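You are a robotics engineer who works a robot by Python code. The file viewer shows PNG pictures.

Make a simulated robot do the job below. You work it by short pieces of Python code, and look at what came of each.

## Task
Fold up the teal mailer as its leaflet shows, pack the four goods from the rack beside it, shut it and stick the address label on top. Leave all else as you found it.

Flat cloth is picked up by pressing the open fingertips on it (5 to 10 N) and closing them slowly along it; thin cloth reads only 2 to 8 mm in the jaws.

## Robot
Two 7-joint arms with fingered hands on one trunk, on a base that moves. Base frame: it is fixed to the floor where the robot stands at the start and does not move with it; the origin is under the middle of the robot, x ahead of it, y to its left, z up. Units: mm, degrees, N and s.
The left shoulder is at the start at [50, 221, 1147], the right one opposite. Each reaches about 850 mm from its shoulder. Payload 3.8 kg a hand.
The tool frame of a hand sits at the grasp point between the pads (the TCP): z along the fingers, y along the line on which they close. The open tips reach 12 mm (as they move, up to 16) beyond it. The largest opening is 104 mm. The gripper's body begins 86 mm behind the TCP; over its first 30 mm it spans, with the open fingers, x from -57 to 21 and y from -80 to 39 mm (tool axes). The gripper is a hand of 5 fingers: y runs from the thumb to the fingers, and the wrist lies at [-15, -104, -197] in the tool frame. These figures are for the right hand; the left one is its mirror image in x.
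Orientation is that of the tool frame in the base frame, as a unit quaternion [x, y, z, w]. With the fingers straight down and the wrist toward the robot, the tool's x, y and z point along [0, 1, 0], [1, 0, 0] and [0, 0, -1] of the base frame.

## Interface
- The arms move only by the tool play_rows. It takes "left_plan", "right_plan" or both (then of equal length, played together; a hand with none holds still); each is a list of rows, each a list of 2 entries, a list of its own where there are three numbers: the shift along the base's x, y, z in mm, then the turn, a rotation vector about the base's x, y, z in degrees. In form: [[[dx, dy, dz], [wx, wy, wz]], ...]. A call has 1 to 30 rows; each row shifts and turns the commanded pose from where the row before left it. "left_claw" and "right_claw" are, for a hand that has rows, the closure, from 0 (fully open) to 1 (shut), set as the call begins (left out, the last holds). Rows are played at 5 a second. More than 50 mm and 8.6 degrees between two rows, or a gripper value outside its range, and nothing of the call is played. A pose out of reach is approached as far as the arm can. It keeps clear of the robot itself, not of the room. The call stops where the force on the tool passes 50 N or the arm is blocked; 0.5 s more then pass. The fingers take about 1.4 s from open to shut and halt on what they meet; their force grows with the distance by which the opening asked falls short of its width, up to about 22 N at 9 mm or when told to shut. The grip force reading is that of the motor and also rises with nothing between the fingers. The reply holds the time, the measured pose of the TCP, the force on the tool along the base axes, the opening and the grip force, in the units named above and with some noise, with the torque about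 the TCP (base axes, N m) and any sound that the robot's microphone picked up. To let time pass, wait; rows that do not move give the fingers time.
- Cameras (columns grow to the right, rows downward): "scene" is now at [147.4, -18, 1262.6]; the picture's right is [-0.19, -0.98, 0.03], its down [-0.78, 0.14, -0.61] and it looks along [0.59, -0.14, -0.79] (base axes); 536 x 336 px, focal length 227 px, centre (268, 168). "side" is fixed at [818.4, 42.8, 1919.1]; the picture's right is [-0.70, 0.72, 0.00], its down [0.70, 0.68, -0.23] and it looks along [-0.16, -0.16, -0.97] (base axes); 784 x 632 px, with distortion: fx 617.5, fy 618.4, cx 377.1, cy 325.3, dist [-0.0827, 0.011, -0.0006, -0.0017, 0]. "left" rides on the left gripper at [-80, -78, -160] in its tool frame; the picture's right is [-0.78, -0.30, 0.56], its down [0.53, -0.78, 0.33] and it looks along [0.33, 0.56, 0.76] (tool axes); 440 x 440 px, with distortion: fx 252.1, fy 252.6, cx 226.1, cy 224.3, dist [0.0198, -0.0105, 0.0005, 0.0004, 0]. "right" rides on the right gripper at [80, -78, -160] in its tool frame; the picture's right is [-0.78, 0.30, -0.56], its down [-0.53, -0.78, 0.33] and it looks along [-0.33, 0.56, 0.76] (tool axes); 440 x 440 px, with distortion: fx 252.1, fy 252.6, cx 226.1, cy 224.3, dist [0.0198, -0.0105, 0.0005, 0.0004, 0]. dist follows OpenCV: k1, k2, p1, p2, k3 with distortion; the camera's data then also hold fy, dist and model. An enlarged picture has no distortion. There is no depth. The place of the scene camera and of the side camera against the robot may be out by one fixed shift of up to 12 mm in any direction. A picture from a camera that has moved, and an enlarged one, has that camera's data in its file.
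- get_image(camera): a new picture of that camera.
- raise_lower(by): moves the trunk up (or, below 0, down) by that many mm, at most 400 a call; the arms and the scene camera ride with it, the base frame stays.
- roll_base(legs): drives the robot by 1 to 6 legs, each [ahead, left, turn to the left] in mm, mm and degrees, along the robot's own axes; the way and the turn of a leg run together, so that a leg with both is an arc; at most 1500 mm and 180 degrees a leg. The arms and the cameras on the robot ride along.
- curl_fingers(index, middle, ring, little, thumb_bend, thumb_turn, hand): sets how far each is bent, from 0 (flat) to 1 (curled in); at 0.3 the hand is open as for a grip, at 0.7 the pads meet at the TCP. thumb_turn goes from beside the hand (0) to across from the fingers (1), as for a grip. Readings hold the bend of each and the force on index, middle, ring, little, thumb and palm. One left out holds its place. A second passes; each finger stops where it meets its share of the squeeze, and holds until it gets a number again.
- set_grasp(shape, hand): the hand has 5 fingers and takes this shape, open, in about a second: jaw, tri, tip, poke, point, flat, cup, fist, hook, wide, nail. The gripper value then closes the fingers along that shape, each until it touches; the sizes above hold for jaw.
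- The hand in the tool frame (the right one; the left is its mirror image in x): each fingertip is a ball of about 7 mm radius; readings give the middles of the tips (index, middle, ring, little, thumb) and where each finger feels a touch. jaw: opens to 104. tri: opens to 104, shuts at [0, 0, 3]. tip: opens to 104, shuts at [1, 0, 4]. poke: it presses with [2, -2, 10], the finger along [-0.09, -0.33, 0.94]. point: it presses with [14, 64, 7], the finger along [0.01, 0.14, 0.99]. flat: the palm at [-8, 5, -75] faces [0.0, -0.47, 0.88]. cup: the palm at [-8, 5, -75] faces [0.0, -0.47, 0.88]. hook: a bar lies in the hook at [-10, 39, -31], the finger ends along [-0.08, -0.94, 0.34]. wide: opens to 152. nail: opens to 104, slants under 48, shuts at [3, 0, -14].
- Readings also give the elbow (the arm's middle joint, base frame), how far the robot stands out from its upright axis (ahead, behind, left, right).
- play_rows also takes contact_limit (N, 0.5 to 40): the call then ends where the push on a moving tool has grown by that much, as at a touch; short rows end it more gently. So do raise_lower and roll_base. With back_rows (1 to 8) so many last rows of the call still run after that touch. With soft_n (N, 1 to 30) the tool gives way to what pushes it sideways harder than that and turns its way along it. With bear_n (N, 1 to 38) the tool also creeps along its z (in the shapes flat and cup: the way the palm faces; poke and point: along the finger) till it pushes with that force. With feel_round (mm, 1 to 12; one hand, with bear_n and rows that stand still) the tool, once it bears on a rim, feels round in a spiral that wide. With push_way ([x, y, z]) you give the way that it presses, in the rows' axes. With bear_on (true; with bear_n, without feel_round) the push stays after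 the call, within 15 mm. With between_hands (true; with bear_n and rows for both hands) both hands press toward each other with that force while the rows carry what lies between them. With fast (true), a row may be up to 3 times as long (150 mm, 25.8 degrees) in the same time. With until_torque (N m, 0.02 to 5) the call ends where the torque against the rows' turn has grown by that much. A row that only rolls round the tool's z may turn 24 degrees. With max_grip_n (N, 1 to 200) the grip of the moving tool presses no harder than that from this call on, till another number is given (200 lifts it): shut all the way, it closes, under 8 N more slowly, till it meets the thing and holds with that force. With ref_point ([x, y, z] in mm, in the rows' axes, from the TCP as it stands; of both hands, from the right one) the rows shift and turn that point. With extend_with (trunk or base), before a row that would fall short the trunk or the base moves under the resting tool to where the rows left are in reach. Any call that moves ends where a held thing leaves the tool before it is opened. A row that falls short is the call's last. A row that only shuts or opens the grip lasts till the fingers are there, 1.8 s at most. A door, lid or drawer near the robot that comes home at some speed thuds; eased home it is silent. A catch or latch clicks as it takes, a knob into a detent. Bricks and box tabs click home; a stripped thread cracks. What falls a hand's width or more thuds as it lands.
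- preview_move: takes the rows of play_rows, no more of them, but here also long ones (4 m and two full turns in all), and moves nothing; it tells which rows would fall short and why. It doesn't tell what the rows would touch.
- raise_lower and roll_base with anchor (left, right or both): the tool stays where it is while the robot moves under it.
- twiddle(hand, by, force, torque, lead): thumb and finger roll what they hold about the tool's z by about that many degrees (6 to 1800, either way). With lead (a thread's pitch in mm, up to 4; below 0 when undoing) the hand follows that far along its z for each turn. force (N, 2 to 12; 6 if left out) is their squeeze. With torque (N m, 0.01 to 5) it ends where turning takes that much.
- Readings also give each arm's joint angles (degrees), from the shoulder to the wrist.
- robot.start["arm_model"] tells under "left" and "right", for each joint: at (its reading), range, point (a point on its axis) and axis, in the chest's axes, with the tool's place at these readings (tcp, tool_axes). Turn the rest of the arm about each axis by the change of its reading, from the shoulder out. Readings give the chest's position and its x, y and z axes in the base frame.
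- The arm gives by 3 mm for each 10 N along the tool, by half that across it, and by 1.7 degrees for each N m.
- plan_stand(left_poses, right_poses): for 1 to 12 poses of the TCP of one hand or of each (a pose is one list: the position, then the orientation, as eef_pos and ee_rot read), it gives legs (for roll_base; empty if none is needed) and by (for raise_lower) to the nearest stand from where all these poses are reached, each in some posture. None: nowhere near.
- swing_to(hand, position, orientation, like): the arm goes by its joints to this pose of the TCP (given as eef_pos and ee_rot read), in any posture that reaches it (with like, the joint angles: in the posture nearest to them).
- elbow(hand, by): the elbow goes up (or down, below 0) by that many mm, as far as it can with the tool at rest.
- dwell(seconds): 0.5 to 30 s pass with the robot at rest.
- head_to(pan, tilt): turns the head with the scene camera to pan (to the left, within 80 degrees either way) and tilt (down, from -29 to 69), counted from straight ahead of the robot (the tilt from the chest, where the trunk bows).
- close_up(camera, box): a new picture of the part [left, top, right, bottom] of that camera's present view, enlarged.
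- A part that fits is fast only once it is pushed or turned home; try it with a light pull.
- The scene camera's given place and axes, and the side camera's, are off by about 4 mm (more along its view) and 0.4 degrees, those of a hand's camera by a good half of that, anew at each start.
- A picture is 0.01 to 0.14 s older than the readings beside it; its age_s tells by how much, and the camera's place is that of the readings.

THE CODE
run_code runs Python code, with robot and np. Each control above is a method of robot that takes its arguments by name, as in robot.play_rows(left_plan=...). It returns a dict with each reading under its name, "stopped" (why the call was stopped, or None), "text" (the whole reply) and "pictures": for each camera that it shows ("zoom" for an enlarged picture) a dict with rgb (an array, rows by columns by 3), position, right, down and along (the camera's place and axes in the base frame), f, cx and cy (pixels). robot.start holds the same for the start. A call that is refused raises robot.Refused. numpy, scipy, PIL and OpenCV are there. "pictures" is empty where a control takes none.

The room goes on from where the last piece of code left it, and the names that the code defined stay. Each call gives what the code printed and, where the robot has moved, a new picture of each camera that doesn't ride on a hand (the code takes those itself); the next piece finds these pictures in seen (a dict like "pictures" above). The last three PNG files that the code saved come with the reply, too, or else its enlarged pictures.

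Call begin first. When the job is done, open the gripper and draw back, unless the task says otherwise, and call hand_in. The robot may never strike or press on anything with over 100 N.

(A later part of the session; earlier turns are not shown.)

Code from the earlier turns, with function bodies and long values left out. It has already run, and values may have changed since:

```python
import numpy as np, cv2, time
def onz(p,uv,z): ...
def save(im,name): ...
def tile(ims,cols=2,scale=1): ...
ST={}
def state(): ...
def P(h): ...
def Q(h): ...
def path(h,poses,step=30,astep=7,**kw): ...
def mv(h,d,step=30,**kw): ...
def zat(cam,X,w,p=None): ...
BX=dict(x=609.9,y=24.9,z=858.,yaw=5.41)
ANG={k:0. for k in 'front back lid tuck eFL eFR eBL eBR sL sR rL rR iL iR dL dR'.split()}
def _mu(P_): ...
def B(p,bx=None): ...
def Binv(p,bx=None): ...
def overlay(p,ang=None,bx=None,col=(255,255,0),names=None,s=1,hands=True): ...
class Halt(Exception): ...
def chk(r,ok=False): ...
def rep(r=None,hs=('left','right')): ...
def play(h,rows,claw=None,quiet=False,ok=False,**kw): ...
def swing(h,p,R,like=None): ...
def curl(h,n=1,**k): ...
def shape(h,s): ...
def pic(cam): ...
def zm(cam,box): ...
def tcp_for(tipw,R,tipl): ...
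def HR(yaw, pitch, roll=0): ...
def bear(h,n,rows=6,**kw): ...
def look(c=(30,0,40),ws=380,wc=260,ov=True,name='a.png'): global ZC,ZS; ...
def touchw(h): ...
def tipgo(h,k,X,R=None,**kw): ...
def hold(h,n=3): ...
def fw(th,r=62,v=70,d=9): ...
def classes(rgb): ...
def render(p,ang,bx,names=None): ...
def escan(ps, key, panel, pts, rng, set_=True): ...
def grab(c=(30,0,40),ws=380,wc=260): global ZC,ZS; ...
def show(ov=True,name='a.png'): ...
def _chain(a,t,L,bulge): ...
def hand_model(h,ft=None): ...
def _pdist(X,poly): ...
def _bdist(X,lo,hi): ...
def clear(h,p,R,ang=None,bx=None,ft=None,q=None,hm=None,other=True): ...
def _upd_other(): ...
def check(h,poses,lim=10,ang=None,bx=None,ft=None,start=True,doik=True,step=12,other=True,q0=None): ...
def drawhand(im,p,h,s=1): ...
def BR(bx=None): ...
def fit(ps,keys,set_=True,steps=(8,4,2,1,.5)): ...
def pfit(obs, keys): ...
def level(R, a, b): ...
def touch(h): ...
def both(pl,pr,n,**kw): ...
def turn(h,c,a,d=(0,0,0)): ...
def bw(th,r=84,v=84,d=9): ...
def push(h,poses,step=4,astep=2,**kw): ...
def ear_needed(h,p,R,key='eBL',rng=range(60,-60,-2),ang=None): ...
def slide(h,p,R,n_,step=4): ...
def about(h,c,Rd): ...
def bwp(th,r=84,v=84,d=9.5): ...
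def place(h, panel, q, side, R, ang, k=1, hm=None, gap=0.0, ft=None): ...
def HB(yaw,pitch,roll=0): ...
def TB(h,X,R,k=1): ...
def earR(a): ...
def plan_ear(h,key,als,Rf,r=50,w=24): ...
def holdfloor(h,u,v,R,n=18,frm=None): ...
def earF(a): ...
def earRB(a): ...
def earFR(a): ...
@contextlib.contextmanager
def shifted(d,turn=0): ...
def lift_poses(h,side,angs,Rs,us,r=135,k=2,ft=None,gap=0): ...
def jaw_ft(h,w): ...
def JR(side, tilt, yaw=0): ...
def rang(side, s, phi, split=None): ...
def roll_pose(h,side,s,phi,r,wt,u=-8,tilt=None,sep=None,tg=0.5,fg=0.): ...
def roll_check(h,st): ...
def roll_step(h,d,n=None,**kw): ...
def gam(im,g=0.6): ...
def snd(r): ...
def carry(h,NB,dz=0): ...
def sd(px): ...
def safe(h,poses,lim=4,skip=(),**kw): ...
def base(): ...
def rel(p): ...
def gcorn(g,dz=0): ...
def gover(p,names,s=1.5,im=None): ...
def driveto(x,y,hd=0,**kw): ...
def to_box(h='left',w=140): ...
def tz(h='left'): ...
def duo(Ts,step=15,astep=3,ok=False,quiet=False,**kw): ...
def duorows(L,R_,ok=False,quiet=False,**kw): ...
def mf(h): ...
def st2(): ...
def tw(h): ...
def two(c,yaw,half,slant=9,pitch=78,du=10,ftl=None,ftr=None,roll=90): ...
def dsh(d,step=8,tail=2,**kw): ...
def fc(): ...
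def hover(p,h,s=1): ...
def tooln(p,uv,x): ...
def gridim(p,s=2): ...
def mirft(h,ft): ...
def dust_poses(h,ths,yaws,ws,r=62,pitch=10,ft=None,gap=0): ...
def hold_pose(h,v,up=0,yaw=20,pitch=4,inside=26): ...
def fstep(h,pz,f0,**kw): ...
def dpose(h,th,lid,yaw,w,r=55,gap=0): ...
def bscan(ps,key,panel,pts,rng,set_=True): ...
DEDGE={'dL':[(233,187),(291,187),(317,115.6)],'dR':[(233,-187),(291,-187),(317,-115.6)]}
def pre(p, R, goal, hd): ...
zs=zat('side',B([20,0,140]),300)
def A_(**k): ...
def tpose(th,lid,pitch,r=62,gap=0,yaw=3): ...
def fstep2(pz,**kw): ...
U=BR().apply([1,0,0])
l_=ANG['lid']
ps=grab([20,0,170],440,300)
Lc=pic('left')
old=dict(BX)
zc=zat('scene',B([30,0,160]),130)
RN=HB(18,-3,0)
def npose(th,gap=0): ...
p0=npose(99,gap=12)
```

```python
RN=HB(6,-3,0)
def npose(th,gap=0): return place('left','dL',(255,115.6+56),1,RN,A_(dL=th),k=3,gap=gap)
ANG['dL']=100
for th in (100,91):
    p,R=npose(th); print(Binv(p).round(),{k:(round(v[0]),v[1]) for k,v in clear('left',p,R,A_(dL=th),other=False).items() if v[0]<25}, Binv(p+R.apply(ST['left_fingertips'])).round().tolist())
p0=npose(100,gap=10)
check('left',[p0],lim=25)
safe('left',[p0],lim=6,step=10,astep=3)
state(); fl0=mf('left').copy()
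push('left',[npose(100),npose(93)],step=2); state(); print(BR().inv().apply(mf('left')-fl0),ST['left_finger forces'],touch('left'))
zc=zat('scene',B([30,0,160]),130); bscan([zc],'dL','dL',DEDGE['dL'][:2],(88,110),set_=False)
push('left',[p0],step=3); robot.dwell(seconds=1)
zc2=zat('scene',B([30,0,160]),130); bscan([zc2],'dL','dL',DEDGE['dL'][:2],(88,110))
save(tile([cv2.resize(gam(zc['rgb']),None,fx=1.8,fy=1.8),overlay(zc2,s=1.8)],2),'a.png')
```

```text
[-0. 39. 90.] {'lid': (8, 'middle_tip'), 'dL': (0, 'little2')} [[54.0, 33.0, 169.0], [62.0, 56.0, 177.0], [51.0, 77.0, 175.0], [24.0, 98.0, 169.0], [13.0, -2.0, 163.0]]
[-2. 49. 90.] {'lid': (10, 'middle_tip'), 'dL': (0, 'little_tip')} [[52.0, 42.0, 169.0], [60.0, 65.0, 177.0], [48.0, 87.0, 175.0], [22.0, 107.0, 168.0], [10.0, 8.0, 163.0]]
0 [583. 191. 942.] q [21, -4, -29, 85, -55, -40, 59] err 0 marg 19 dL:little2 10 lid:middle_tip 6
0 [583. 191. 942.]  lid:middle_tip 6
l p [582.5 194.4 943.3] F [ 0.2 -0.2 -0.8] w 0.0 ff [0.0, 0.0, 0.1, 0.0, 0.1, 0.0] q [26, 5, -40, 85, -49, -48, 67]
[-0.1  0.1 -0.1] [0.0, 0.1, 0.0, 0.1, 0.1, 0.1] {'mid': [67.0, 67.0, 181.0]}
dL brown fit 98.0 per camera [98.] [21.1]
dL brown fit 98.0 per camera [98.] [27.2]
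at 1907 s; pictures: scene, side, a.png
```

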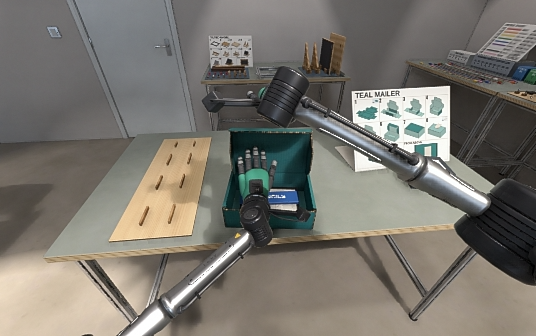

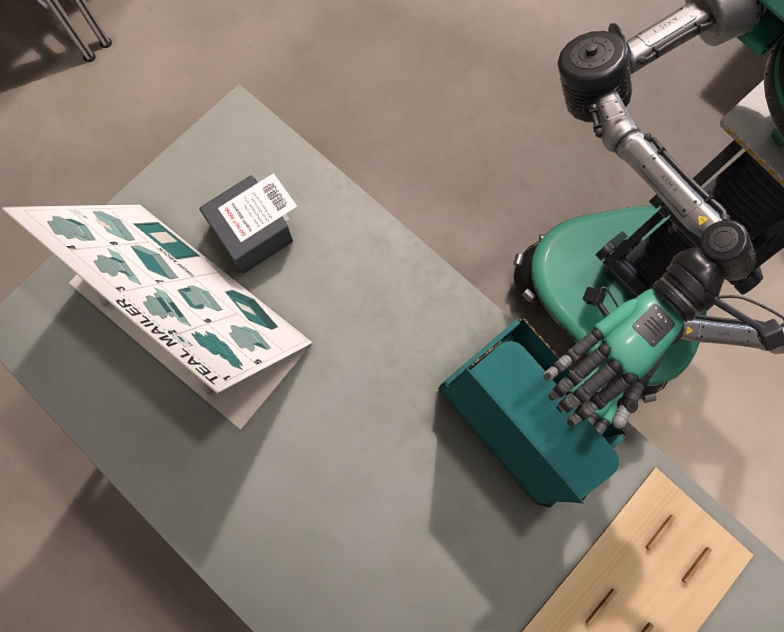

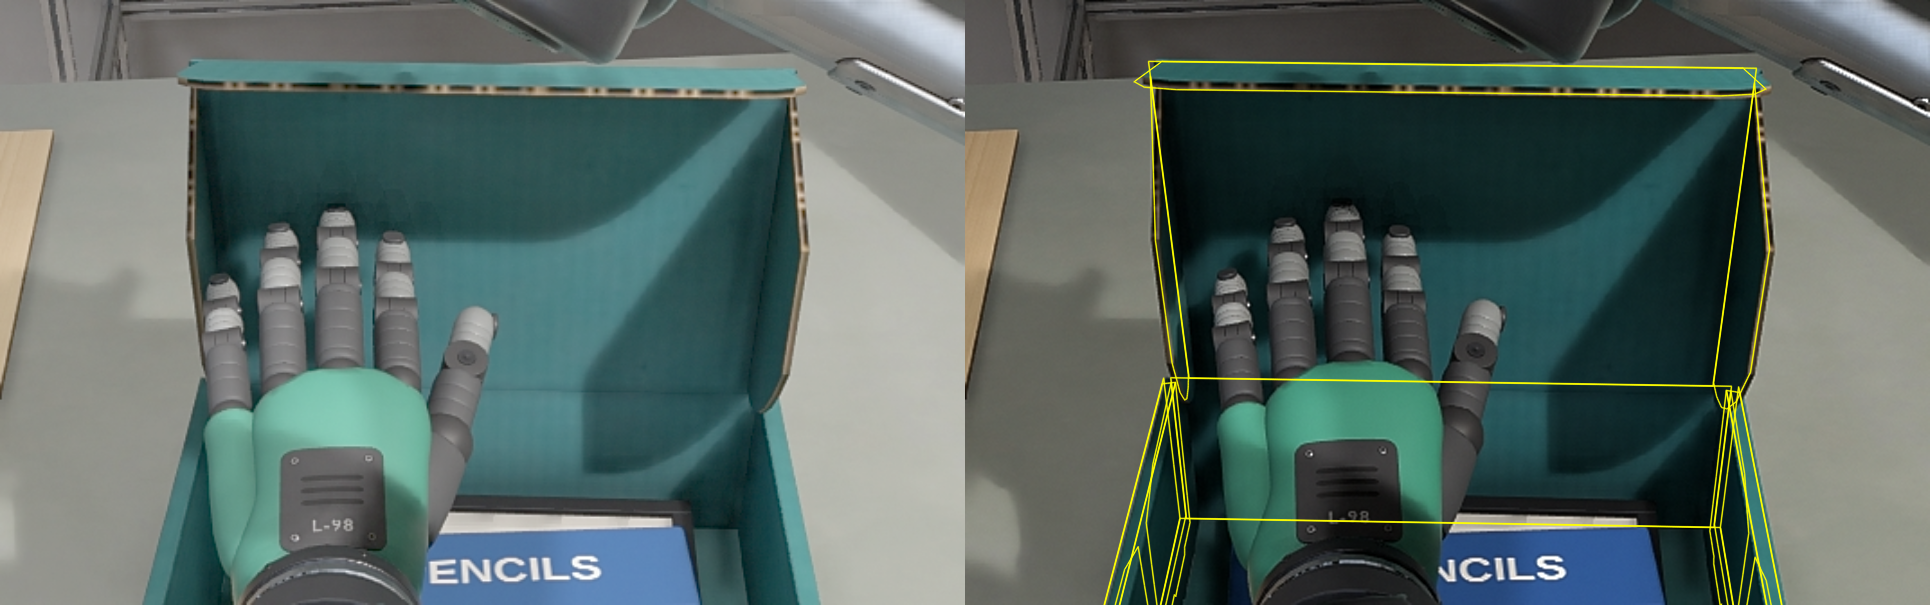

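```python
push('left',[npose(96),npose(88.5)],step=2); state(); print(BR().inv().apply(mf('left')-fl0),ST['left_finger forces'])
push('left',[(p0[0]-5*U,p0[1])],step=3)
pout=(B([-150,35,75]),HB(-15,0,0))
check('left',[pout],lim=25)
safe('left',[pout],lim=5,step=12,astep=3)
zc2=zat('scene',B([30,0,140]),150); bscan([zc2],'dL','dL',DEDGE['dL'][:2],(88,100))
save(tile([cv2.resize(gam(zc2['rgb']),None,fx=1.8,fy=1.8),overlay(zc2,s=1.8)],2),'a.png')
save(tile([overlay(pic('left'),s=1.5),overlay(pic('right'),s=1.5)],2),'b.png')
```

```text
[ 0.3 -0.5  0. ] [0.0, 0.0, 0.1, 0.0, 0.0, 0.0]
0 [433. 212. 927.] q [14, 35, -50, 119, -34, -43, 67] err 0 marg 25 lid:middle_tip 22 dL:little_tip 13
0 [433. 212. 927.]  
l p [434.1 213.4 924.7] F [ 0.5 -0.6  0.7] w 0.0 ff [0.0, 0.0, 0.0, 0.0, 0.0, 0.1] q [13, 35, -49, 118, -34, -43, 67]
dL brown fit 94.5 per camera [94.5] [25.2]
at 1915 s; pictures: scene, side, a.png, b.png
```

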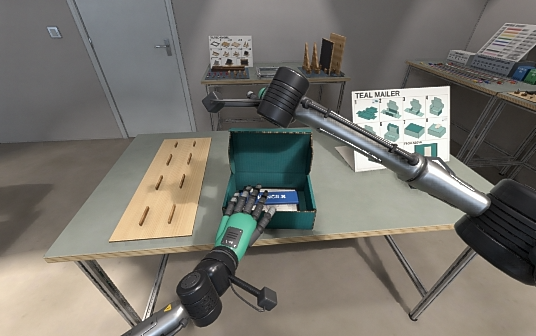

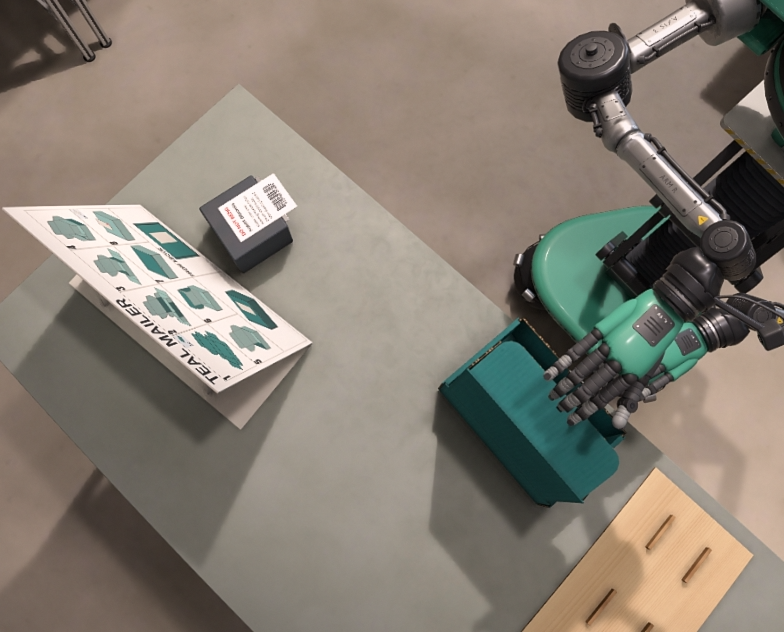

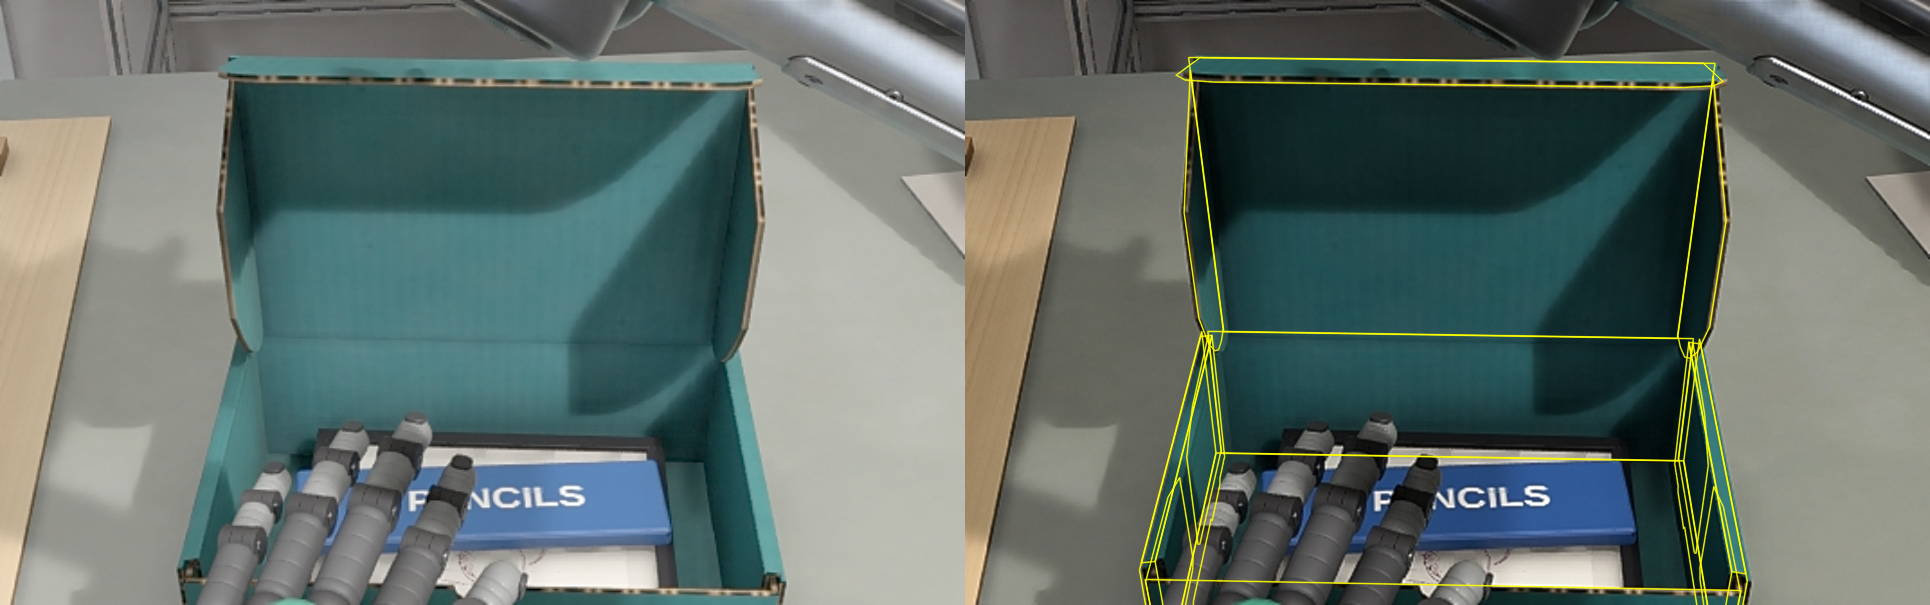

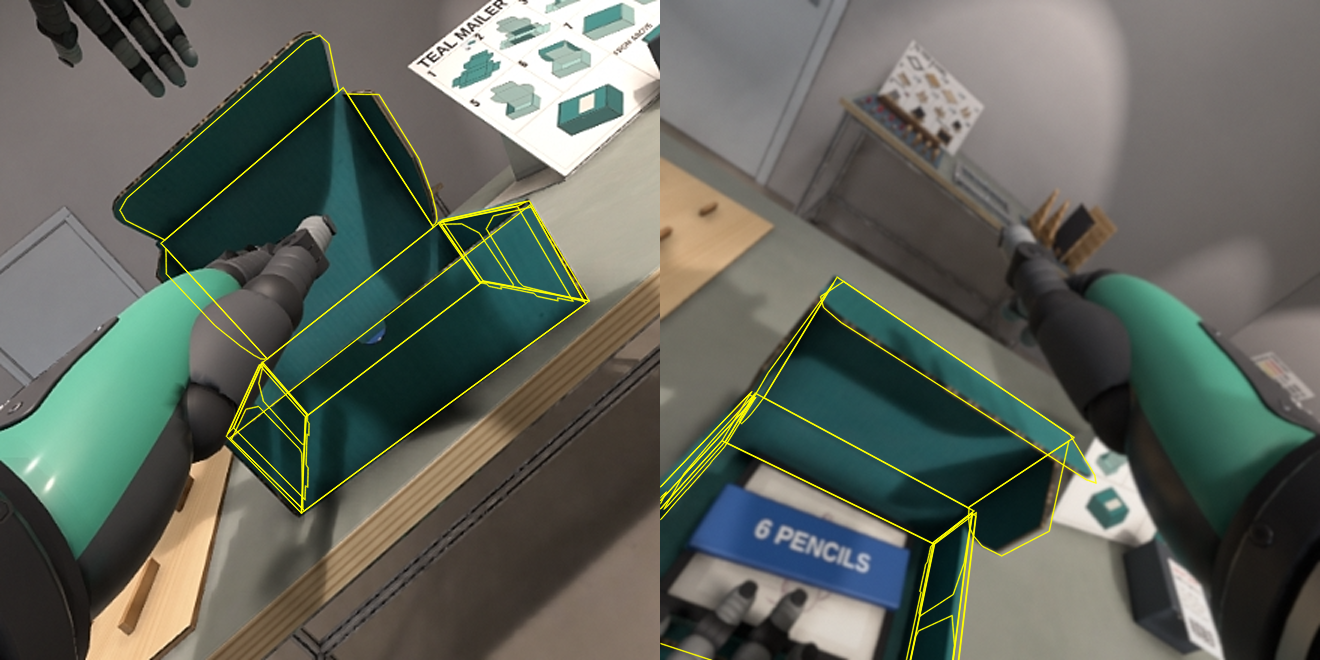

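```python
ANG['dL']=93
RP=HB(-15,3,0)
pw=TB('left',[-160,0,110],RP,1)
safe('left',[(P('left')-60*U,Q('left')),pw],lim=5,step=15,astep=3)
def lpose(lid,pitch=26,a=140,gap=0,yaw=3,tuck=None): return place('right','lid',(164+a,0),-1,HB(yaw,pitch,0),A_(lid=lid,tuck=tuck or ANG['tuck']),k=1,gap=gap)
LP=[(5,34,148),(12,33,146),(20,32,143),(28,30,140),(36,28,138),(45,26,137),(55,26,137),(70,26,137),(90,26,137)]
for l,pt,a in LP:
    p,R=lpose(l,pt,a); print(l,Binv(p).round(),{k:(round(v[0]),v[1]) for k,v in clear('right',p,R,A_(lid=l),other=False).items() if v[0]<20})
L0=lpose(5,34,148,gap=9)
check('right',[(L0[0]+[0,0,60],L0[1]),L0],lim=20)
check('right',[lpose(l,pt,a) for l,pt,a in LP],ang=[A_(lid=l) for l,_,_ in LP],lim=-5)
```

```text
0 [374. 220. 925.]  
1 [348. 195. 882.]  
l p [348.7 195.1 883.9] F [ 0.6  0.1 -0.8] w 0.0 ff [0.0, 0.0, 0.0, 0.1, 0.0, 0.0] q [2, 34, -54, 122, -48, -47, 71]
5 [ 26.   8. 228.] {'lid': (0, 'middle_tip'), 'tuck': (3, 'ring2')}
12 [  9.   8. 224.] {'lid': (0, 'middle_tip'), 'tuck': (5, 'ring2')}
20 [-10.   8. 216.] {'lid': (0, 'middle_tip'), 'tuck': (7, 'ring2')}
28 [-28.   8. 205.] {'lid': (0, 'middle_tip'), 'tuck': (10, 'ring2')}
36 [-44.   8. 192.] {'lid': (0, 'middle_tip'), 'tuck': (13, 'ring2')}
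45 [-60.   9. 177.] {'lid': (0, 'middle_tip'), 'tuck': (14, 'ring2')}
55 [-77.   9. 160.] {'lid': (0, 'middle_tip'), 'tuck': (16, 'ring2')}
70 [-96.   9. 130.] {'lid': (0, 'middle_tip'), 'tuck': (17, 'middle_tip')}
90 [-108.    9.   84.] {'lid': (0, 'middle_tip'), 'tuck': (17, 'middle_tip')}
0 [ 614.  166. 1141.] q [83, 6, -57, 62, 34, -81, 43] err 0 marg 29 
1 [ 614.  166. 1081.] q [77, 8, -59, 65, 31, -77, 46] err 0 marg 30 lid:middle_tip 9 tuck:middle_tip 10
0 [ 605.  167. 1080.] q [77, 9, -59, 68, 31, -78, 47] err 0 marg 32 
1 [ 588.  169. 1076.] q [74, 11, -60, 75, 30, -80, 50] err 0 marg 34 
2 [ 569.  171. 1068.] q [72, 14, -61, 82, 28, -82, 53] err 0 marg 33 
3 [ 551.  173. 1057.] q [69, 16, -62, 88, 25, -83, 56] err 0 marg 32 
4 [ 536.  175. 1044.] q [67, 19, -63, 94, 22, -83, 60] err 0 marg 32 
5 [ 519.  176. 1029.] q [64, 21, -65, 99, 18, -83, 63] err 0 marg 32 
6 [ 502.  178. 1012.] q [62, 22, -67, 102, 16, -83, 65] err 0 marg 32 
7 [483. 180. 982.] q [58, 23, -69, 104, 12, -83, 68] err 0 marg 32 
8 [471. 181. 936.] q [54, 24, -72, 104, 7, -80, 72] err 0 marg 35
at 1918 s; pictures: scene, side
```

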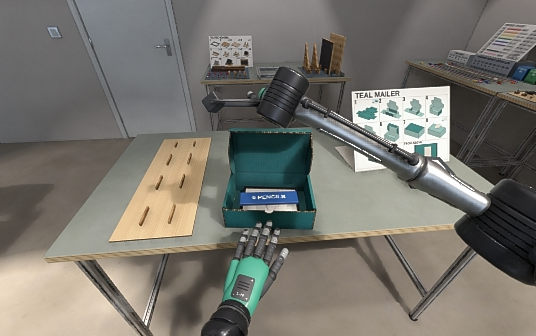

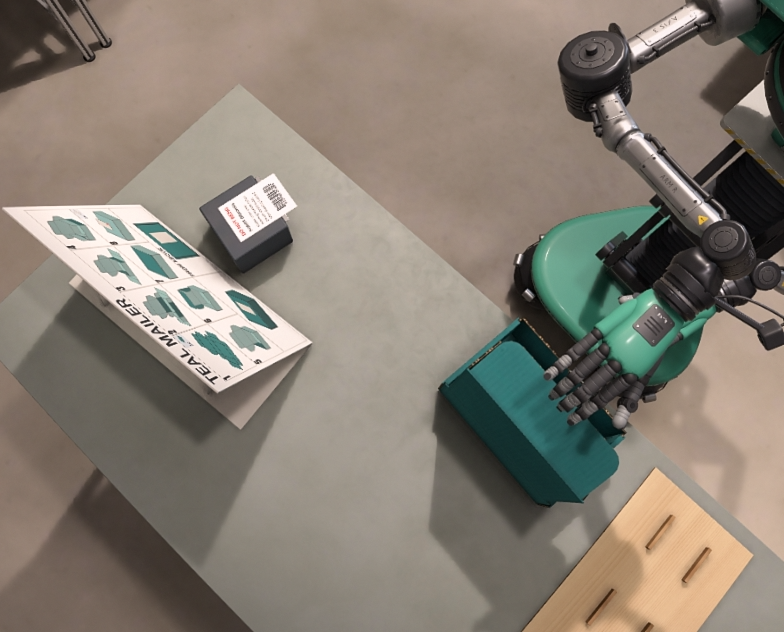

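```python
safe('right',[(L0[0]+[0,0,60],L0[1]),L0],lim=4,step=12,astep=3)
state(); fr0=mf('right').copy(); fl0=mf('left').copy()
def lstep(pz,**kw):
    r=push('right',[pz],**kw); snd(r); state()
    print('FR',BR().inv().apply(mf('right')-fr0),ST['right_finger forces'][:4],touch('right'))
for l,pt,a in LP[:4]:
    print(l,end=' '); lstep(lpose(l,pt,a),step=3)
ANG['lid']=28
ps=grab([0,0,120],400,260); escan([ps[0]],'lid','lid',[(323.5,-110),(323.5,110)],(15,35)); show(True,'a.png')
save(tile([overlay(pic('left'),s=1.5),cv2.resize(gam(pic('left')['rgb']),None,fx=1.5,fy=1.5)],2),'b.png')
```

```text
0 [ 614.  166. 1141.]  
1 [ 614.  166. 1081.]  
r p [ 615.   167.9 1081.8] F [ 0.4 -0.3 -0.2] w 42.3 ff [0.0, 0.0, 0.0, 0.1, 0.0, 0.1] q [78, 8, -60, 64, 32, -77, 46]
5 FR [-0.2  0.  -0.2] [0.1, 0.1, 0.1, 0.1] {'mid': [87.0, -2.0, 227.0]}
12 FR [ 0.8 -0.1 -0.1] [0.0, 0.7, 0.1, 0.1] {'mid': [57.0, -0.0, 228.0]}
20 FR [ 1.  -0.6  0.4] [0.2, 1.1, 0.3, 0.0] {'mid': [45.0, -0.0, 220.0]}
28 FR [ 2.  -0.5  0.7] [0.1, 1.6, 0.1, 0.0] {'mid': [16.0, -0.0, 206.0]}
lid edge fit 31.0 per camera [31.] [95.1]
at 1930 s; pictures: scene, side, a.png, b.png
```

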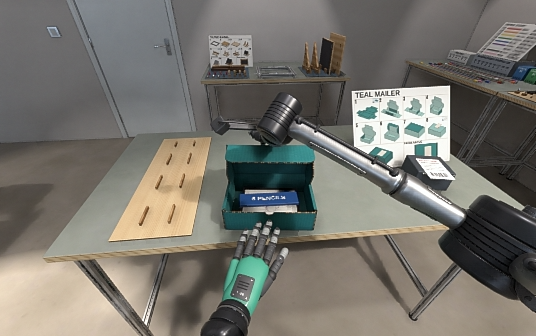

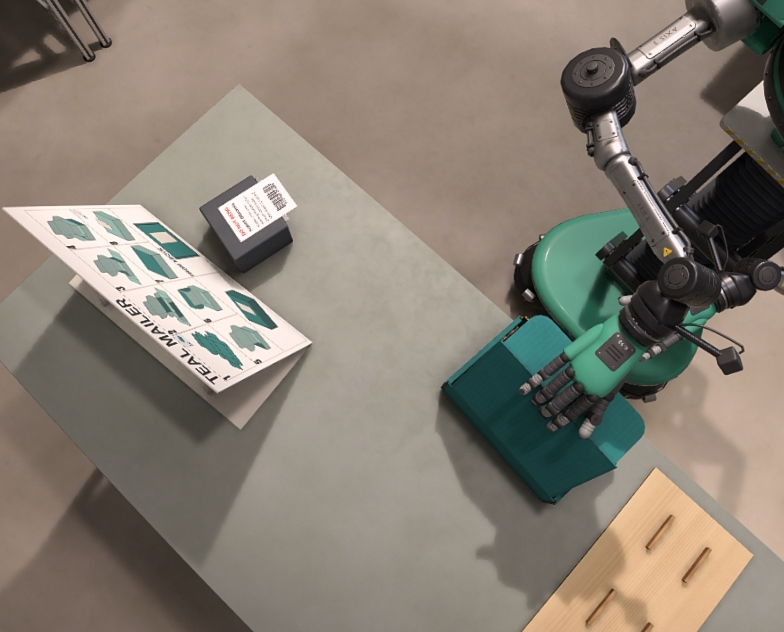

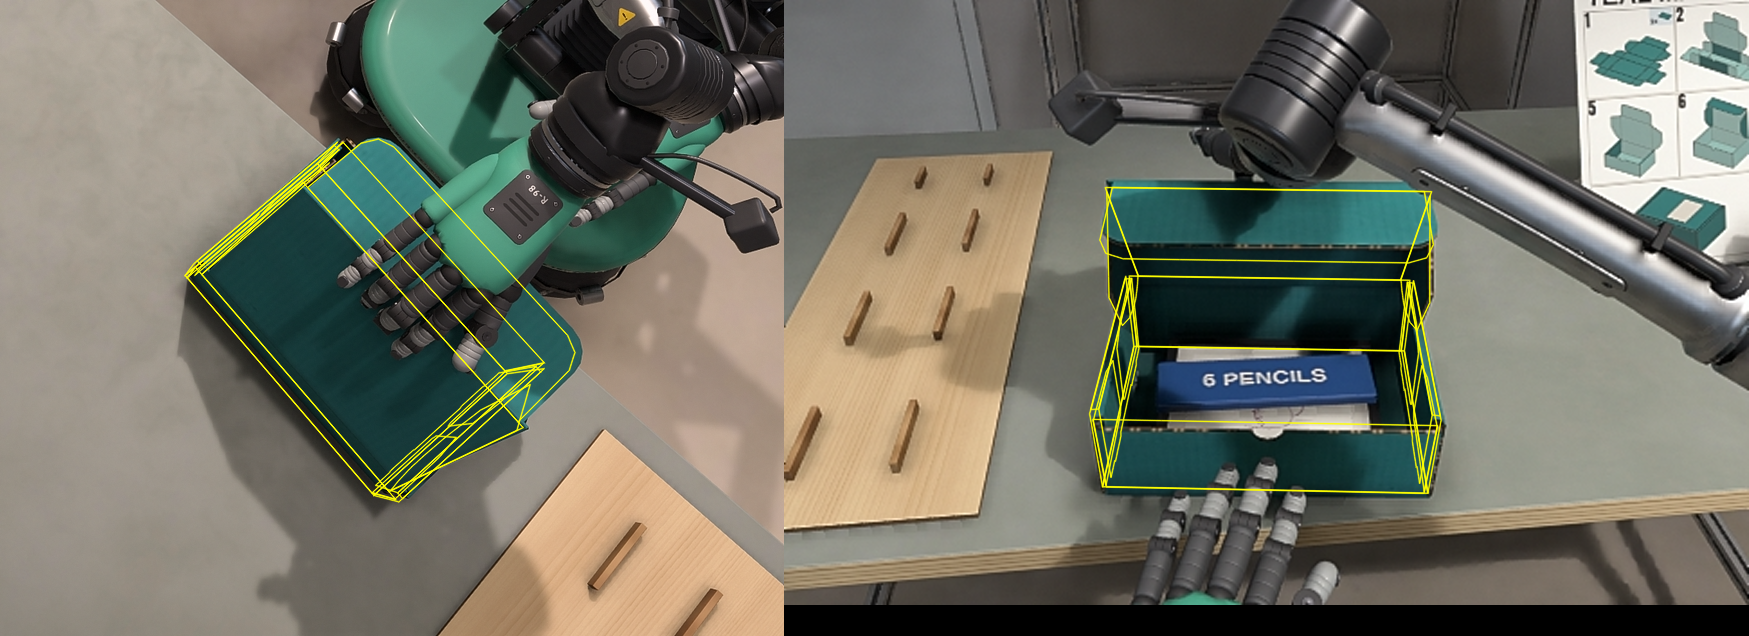

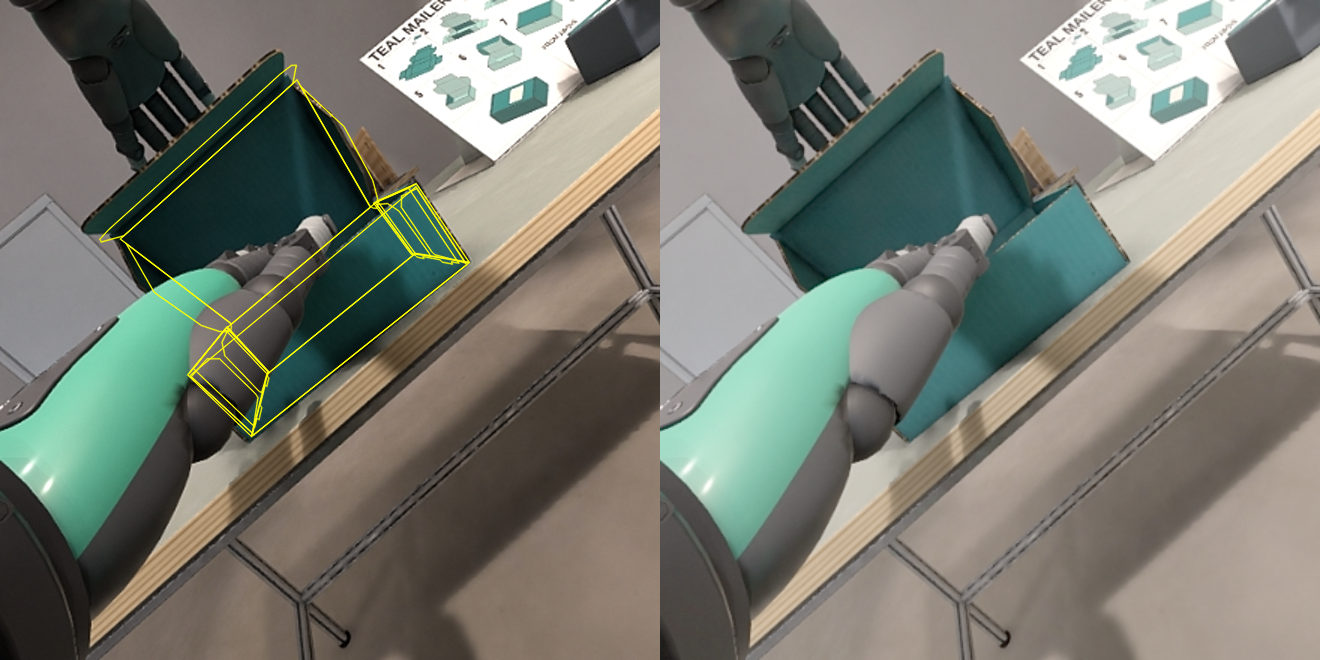

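```python
BX['x']-=4
for l,pt,a in ((33,29,136),(40,27,134),(48,26,133)):
    print(l,end=' '); lstep(lpose(l,pt,a),step=3)
ANG['lid']=48
ps=grab([0,0,100],380,240); fit(ps,['x','y','yaw','lid','tuck'],set_=False); show(True,'a.png'); show(False,'c.png')
Lc=pic('left'); save(tile([overlay(Lc,s=1.5),cv2.resize(gam(Lc['rgb']),None,fx=1.5,fy=1.5)],2),'b.png')
```

```text
33 FR [1.1 0.2 0.8] [0.0, 0.7, 1.0, 0.0] {'mid': [19.0, -1.0, 200.0], 'ring': [18.0, -16.0, 204.0]}
40 FR [ 1.4 -0.5  1.1] [0.1, 1.6, 0.3, 0.0] {'mid': [1.0, 4.0, 185.0]}
48 FR [ 1.4 -0.2  1.4] [0.0, 1.6, 0.0, 0.1] {'mid': [-14.0, -2.0, 177.0]}
fit x=572.5 y=162.0 yaw=-4.9 lid=46.5 tuck=57.5
at 1937 s; pictures: scene, side, a.png, c.png, b.png
```

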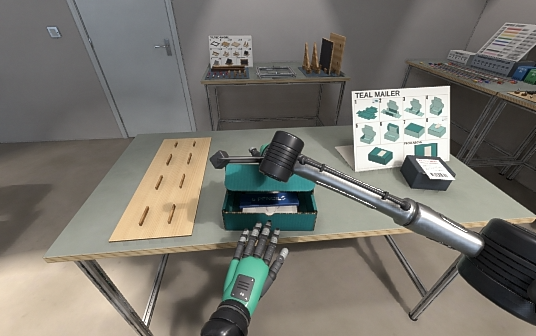

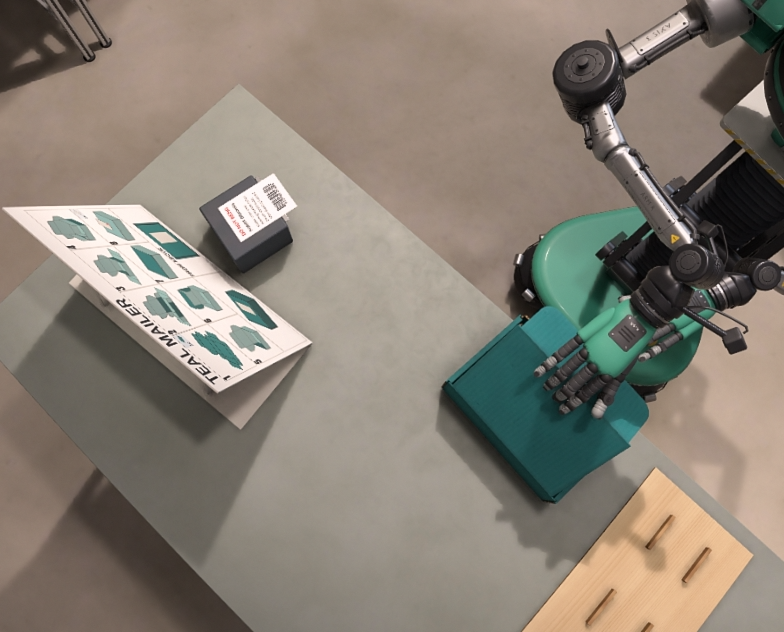

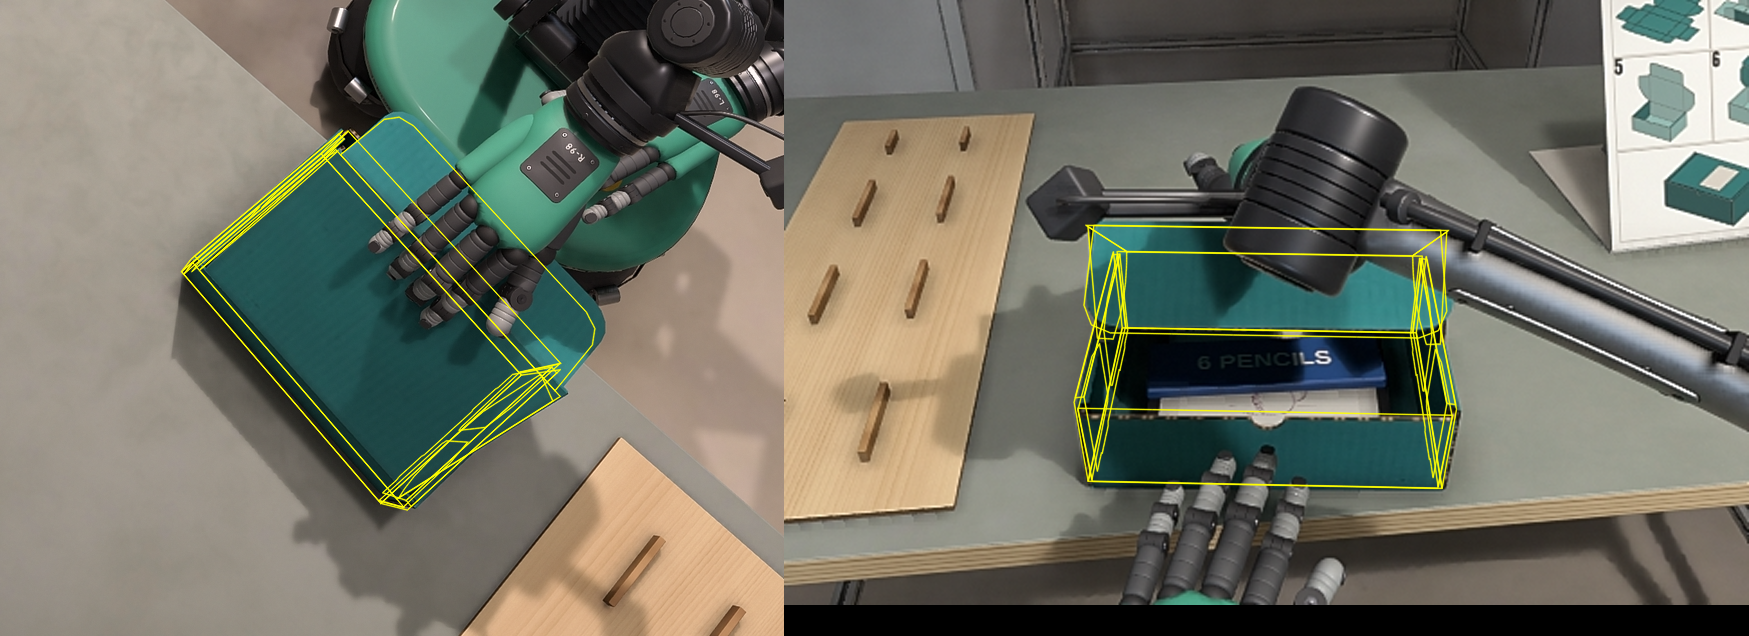

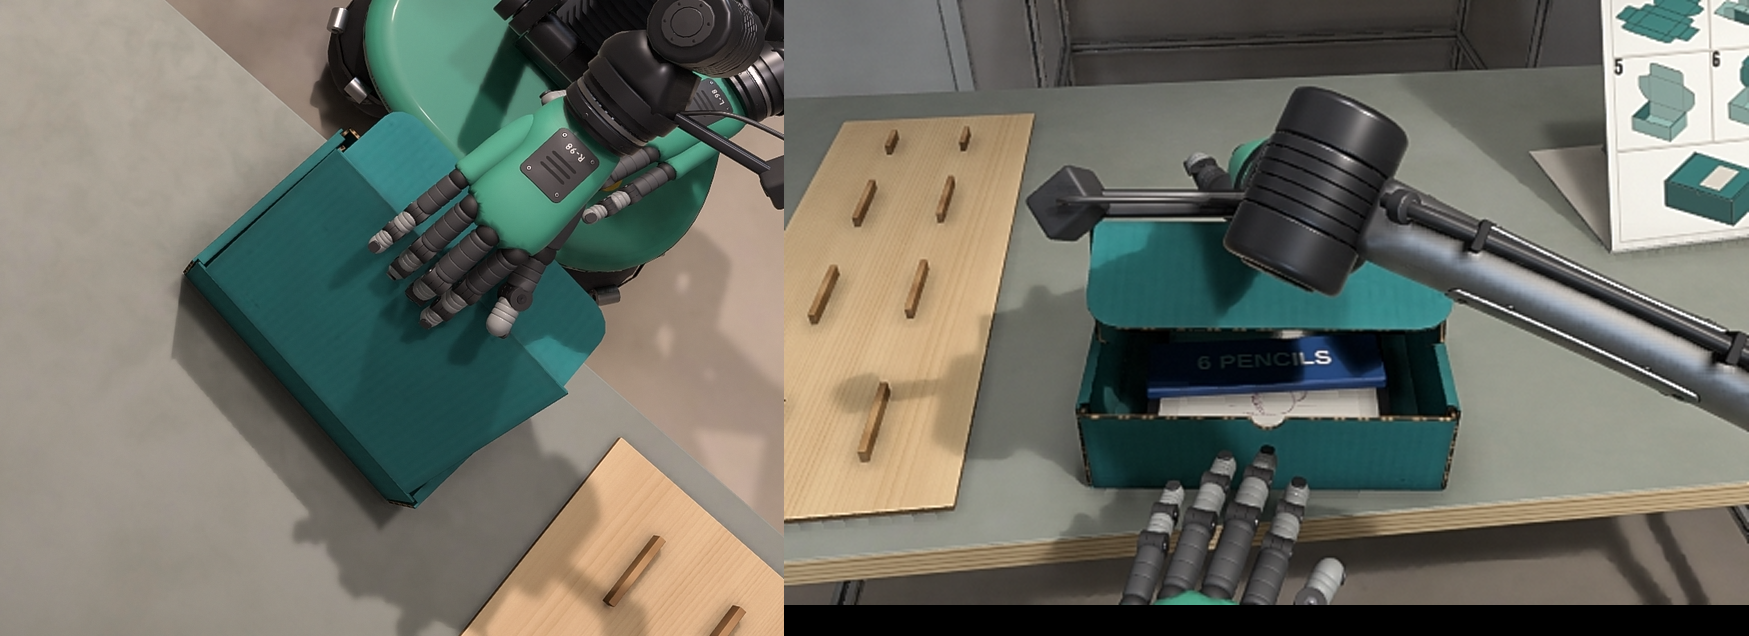

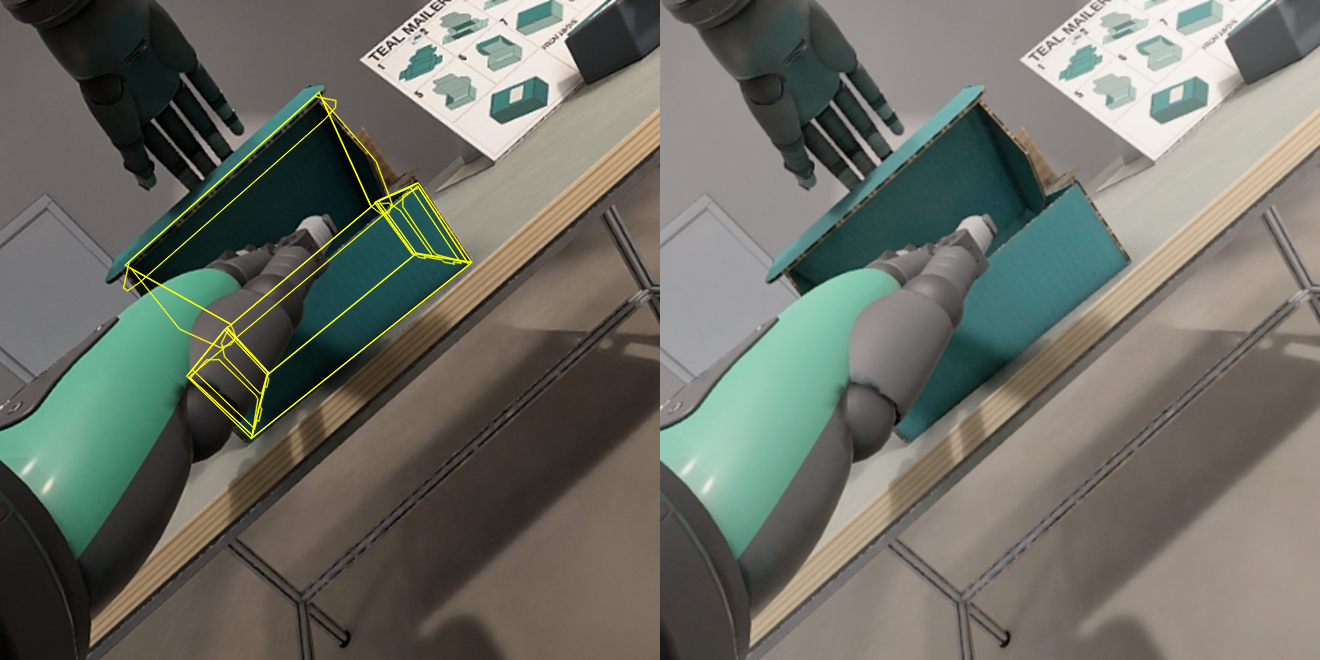

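```python
z1=zat('side',B([-85,-115,110]),110); z2=zat('side',B([-70,115,130]),130); z3=zat('scene',B([-80,0,100]),120)
ANG.update(lid=45,tuck=65); BX.update(x=570.5,y=162,yaw=-5.3)
save(tile([z1['rgb'],overlay(z1,names=['lid','tuck','front','rR']),z2['rgb'],overlay(z2,names=['lid','tuck','front','rL'])],2),'a.png')
save(tile([cv2.resize(z3['rgb'],None,fx=1.8,fy=1.8,interpolation=cv2.INTER_CUBIC),overlay(z3,s=1.8,names=['lid','tuck','front','rL','rR'])],2),'b.png')
```

```text
at 1937 s; pictures: a.png, b.png
```

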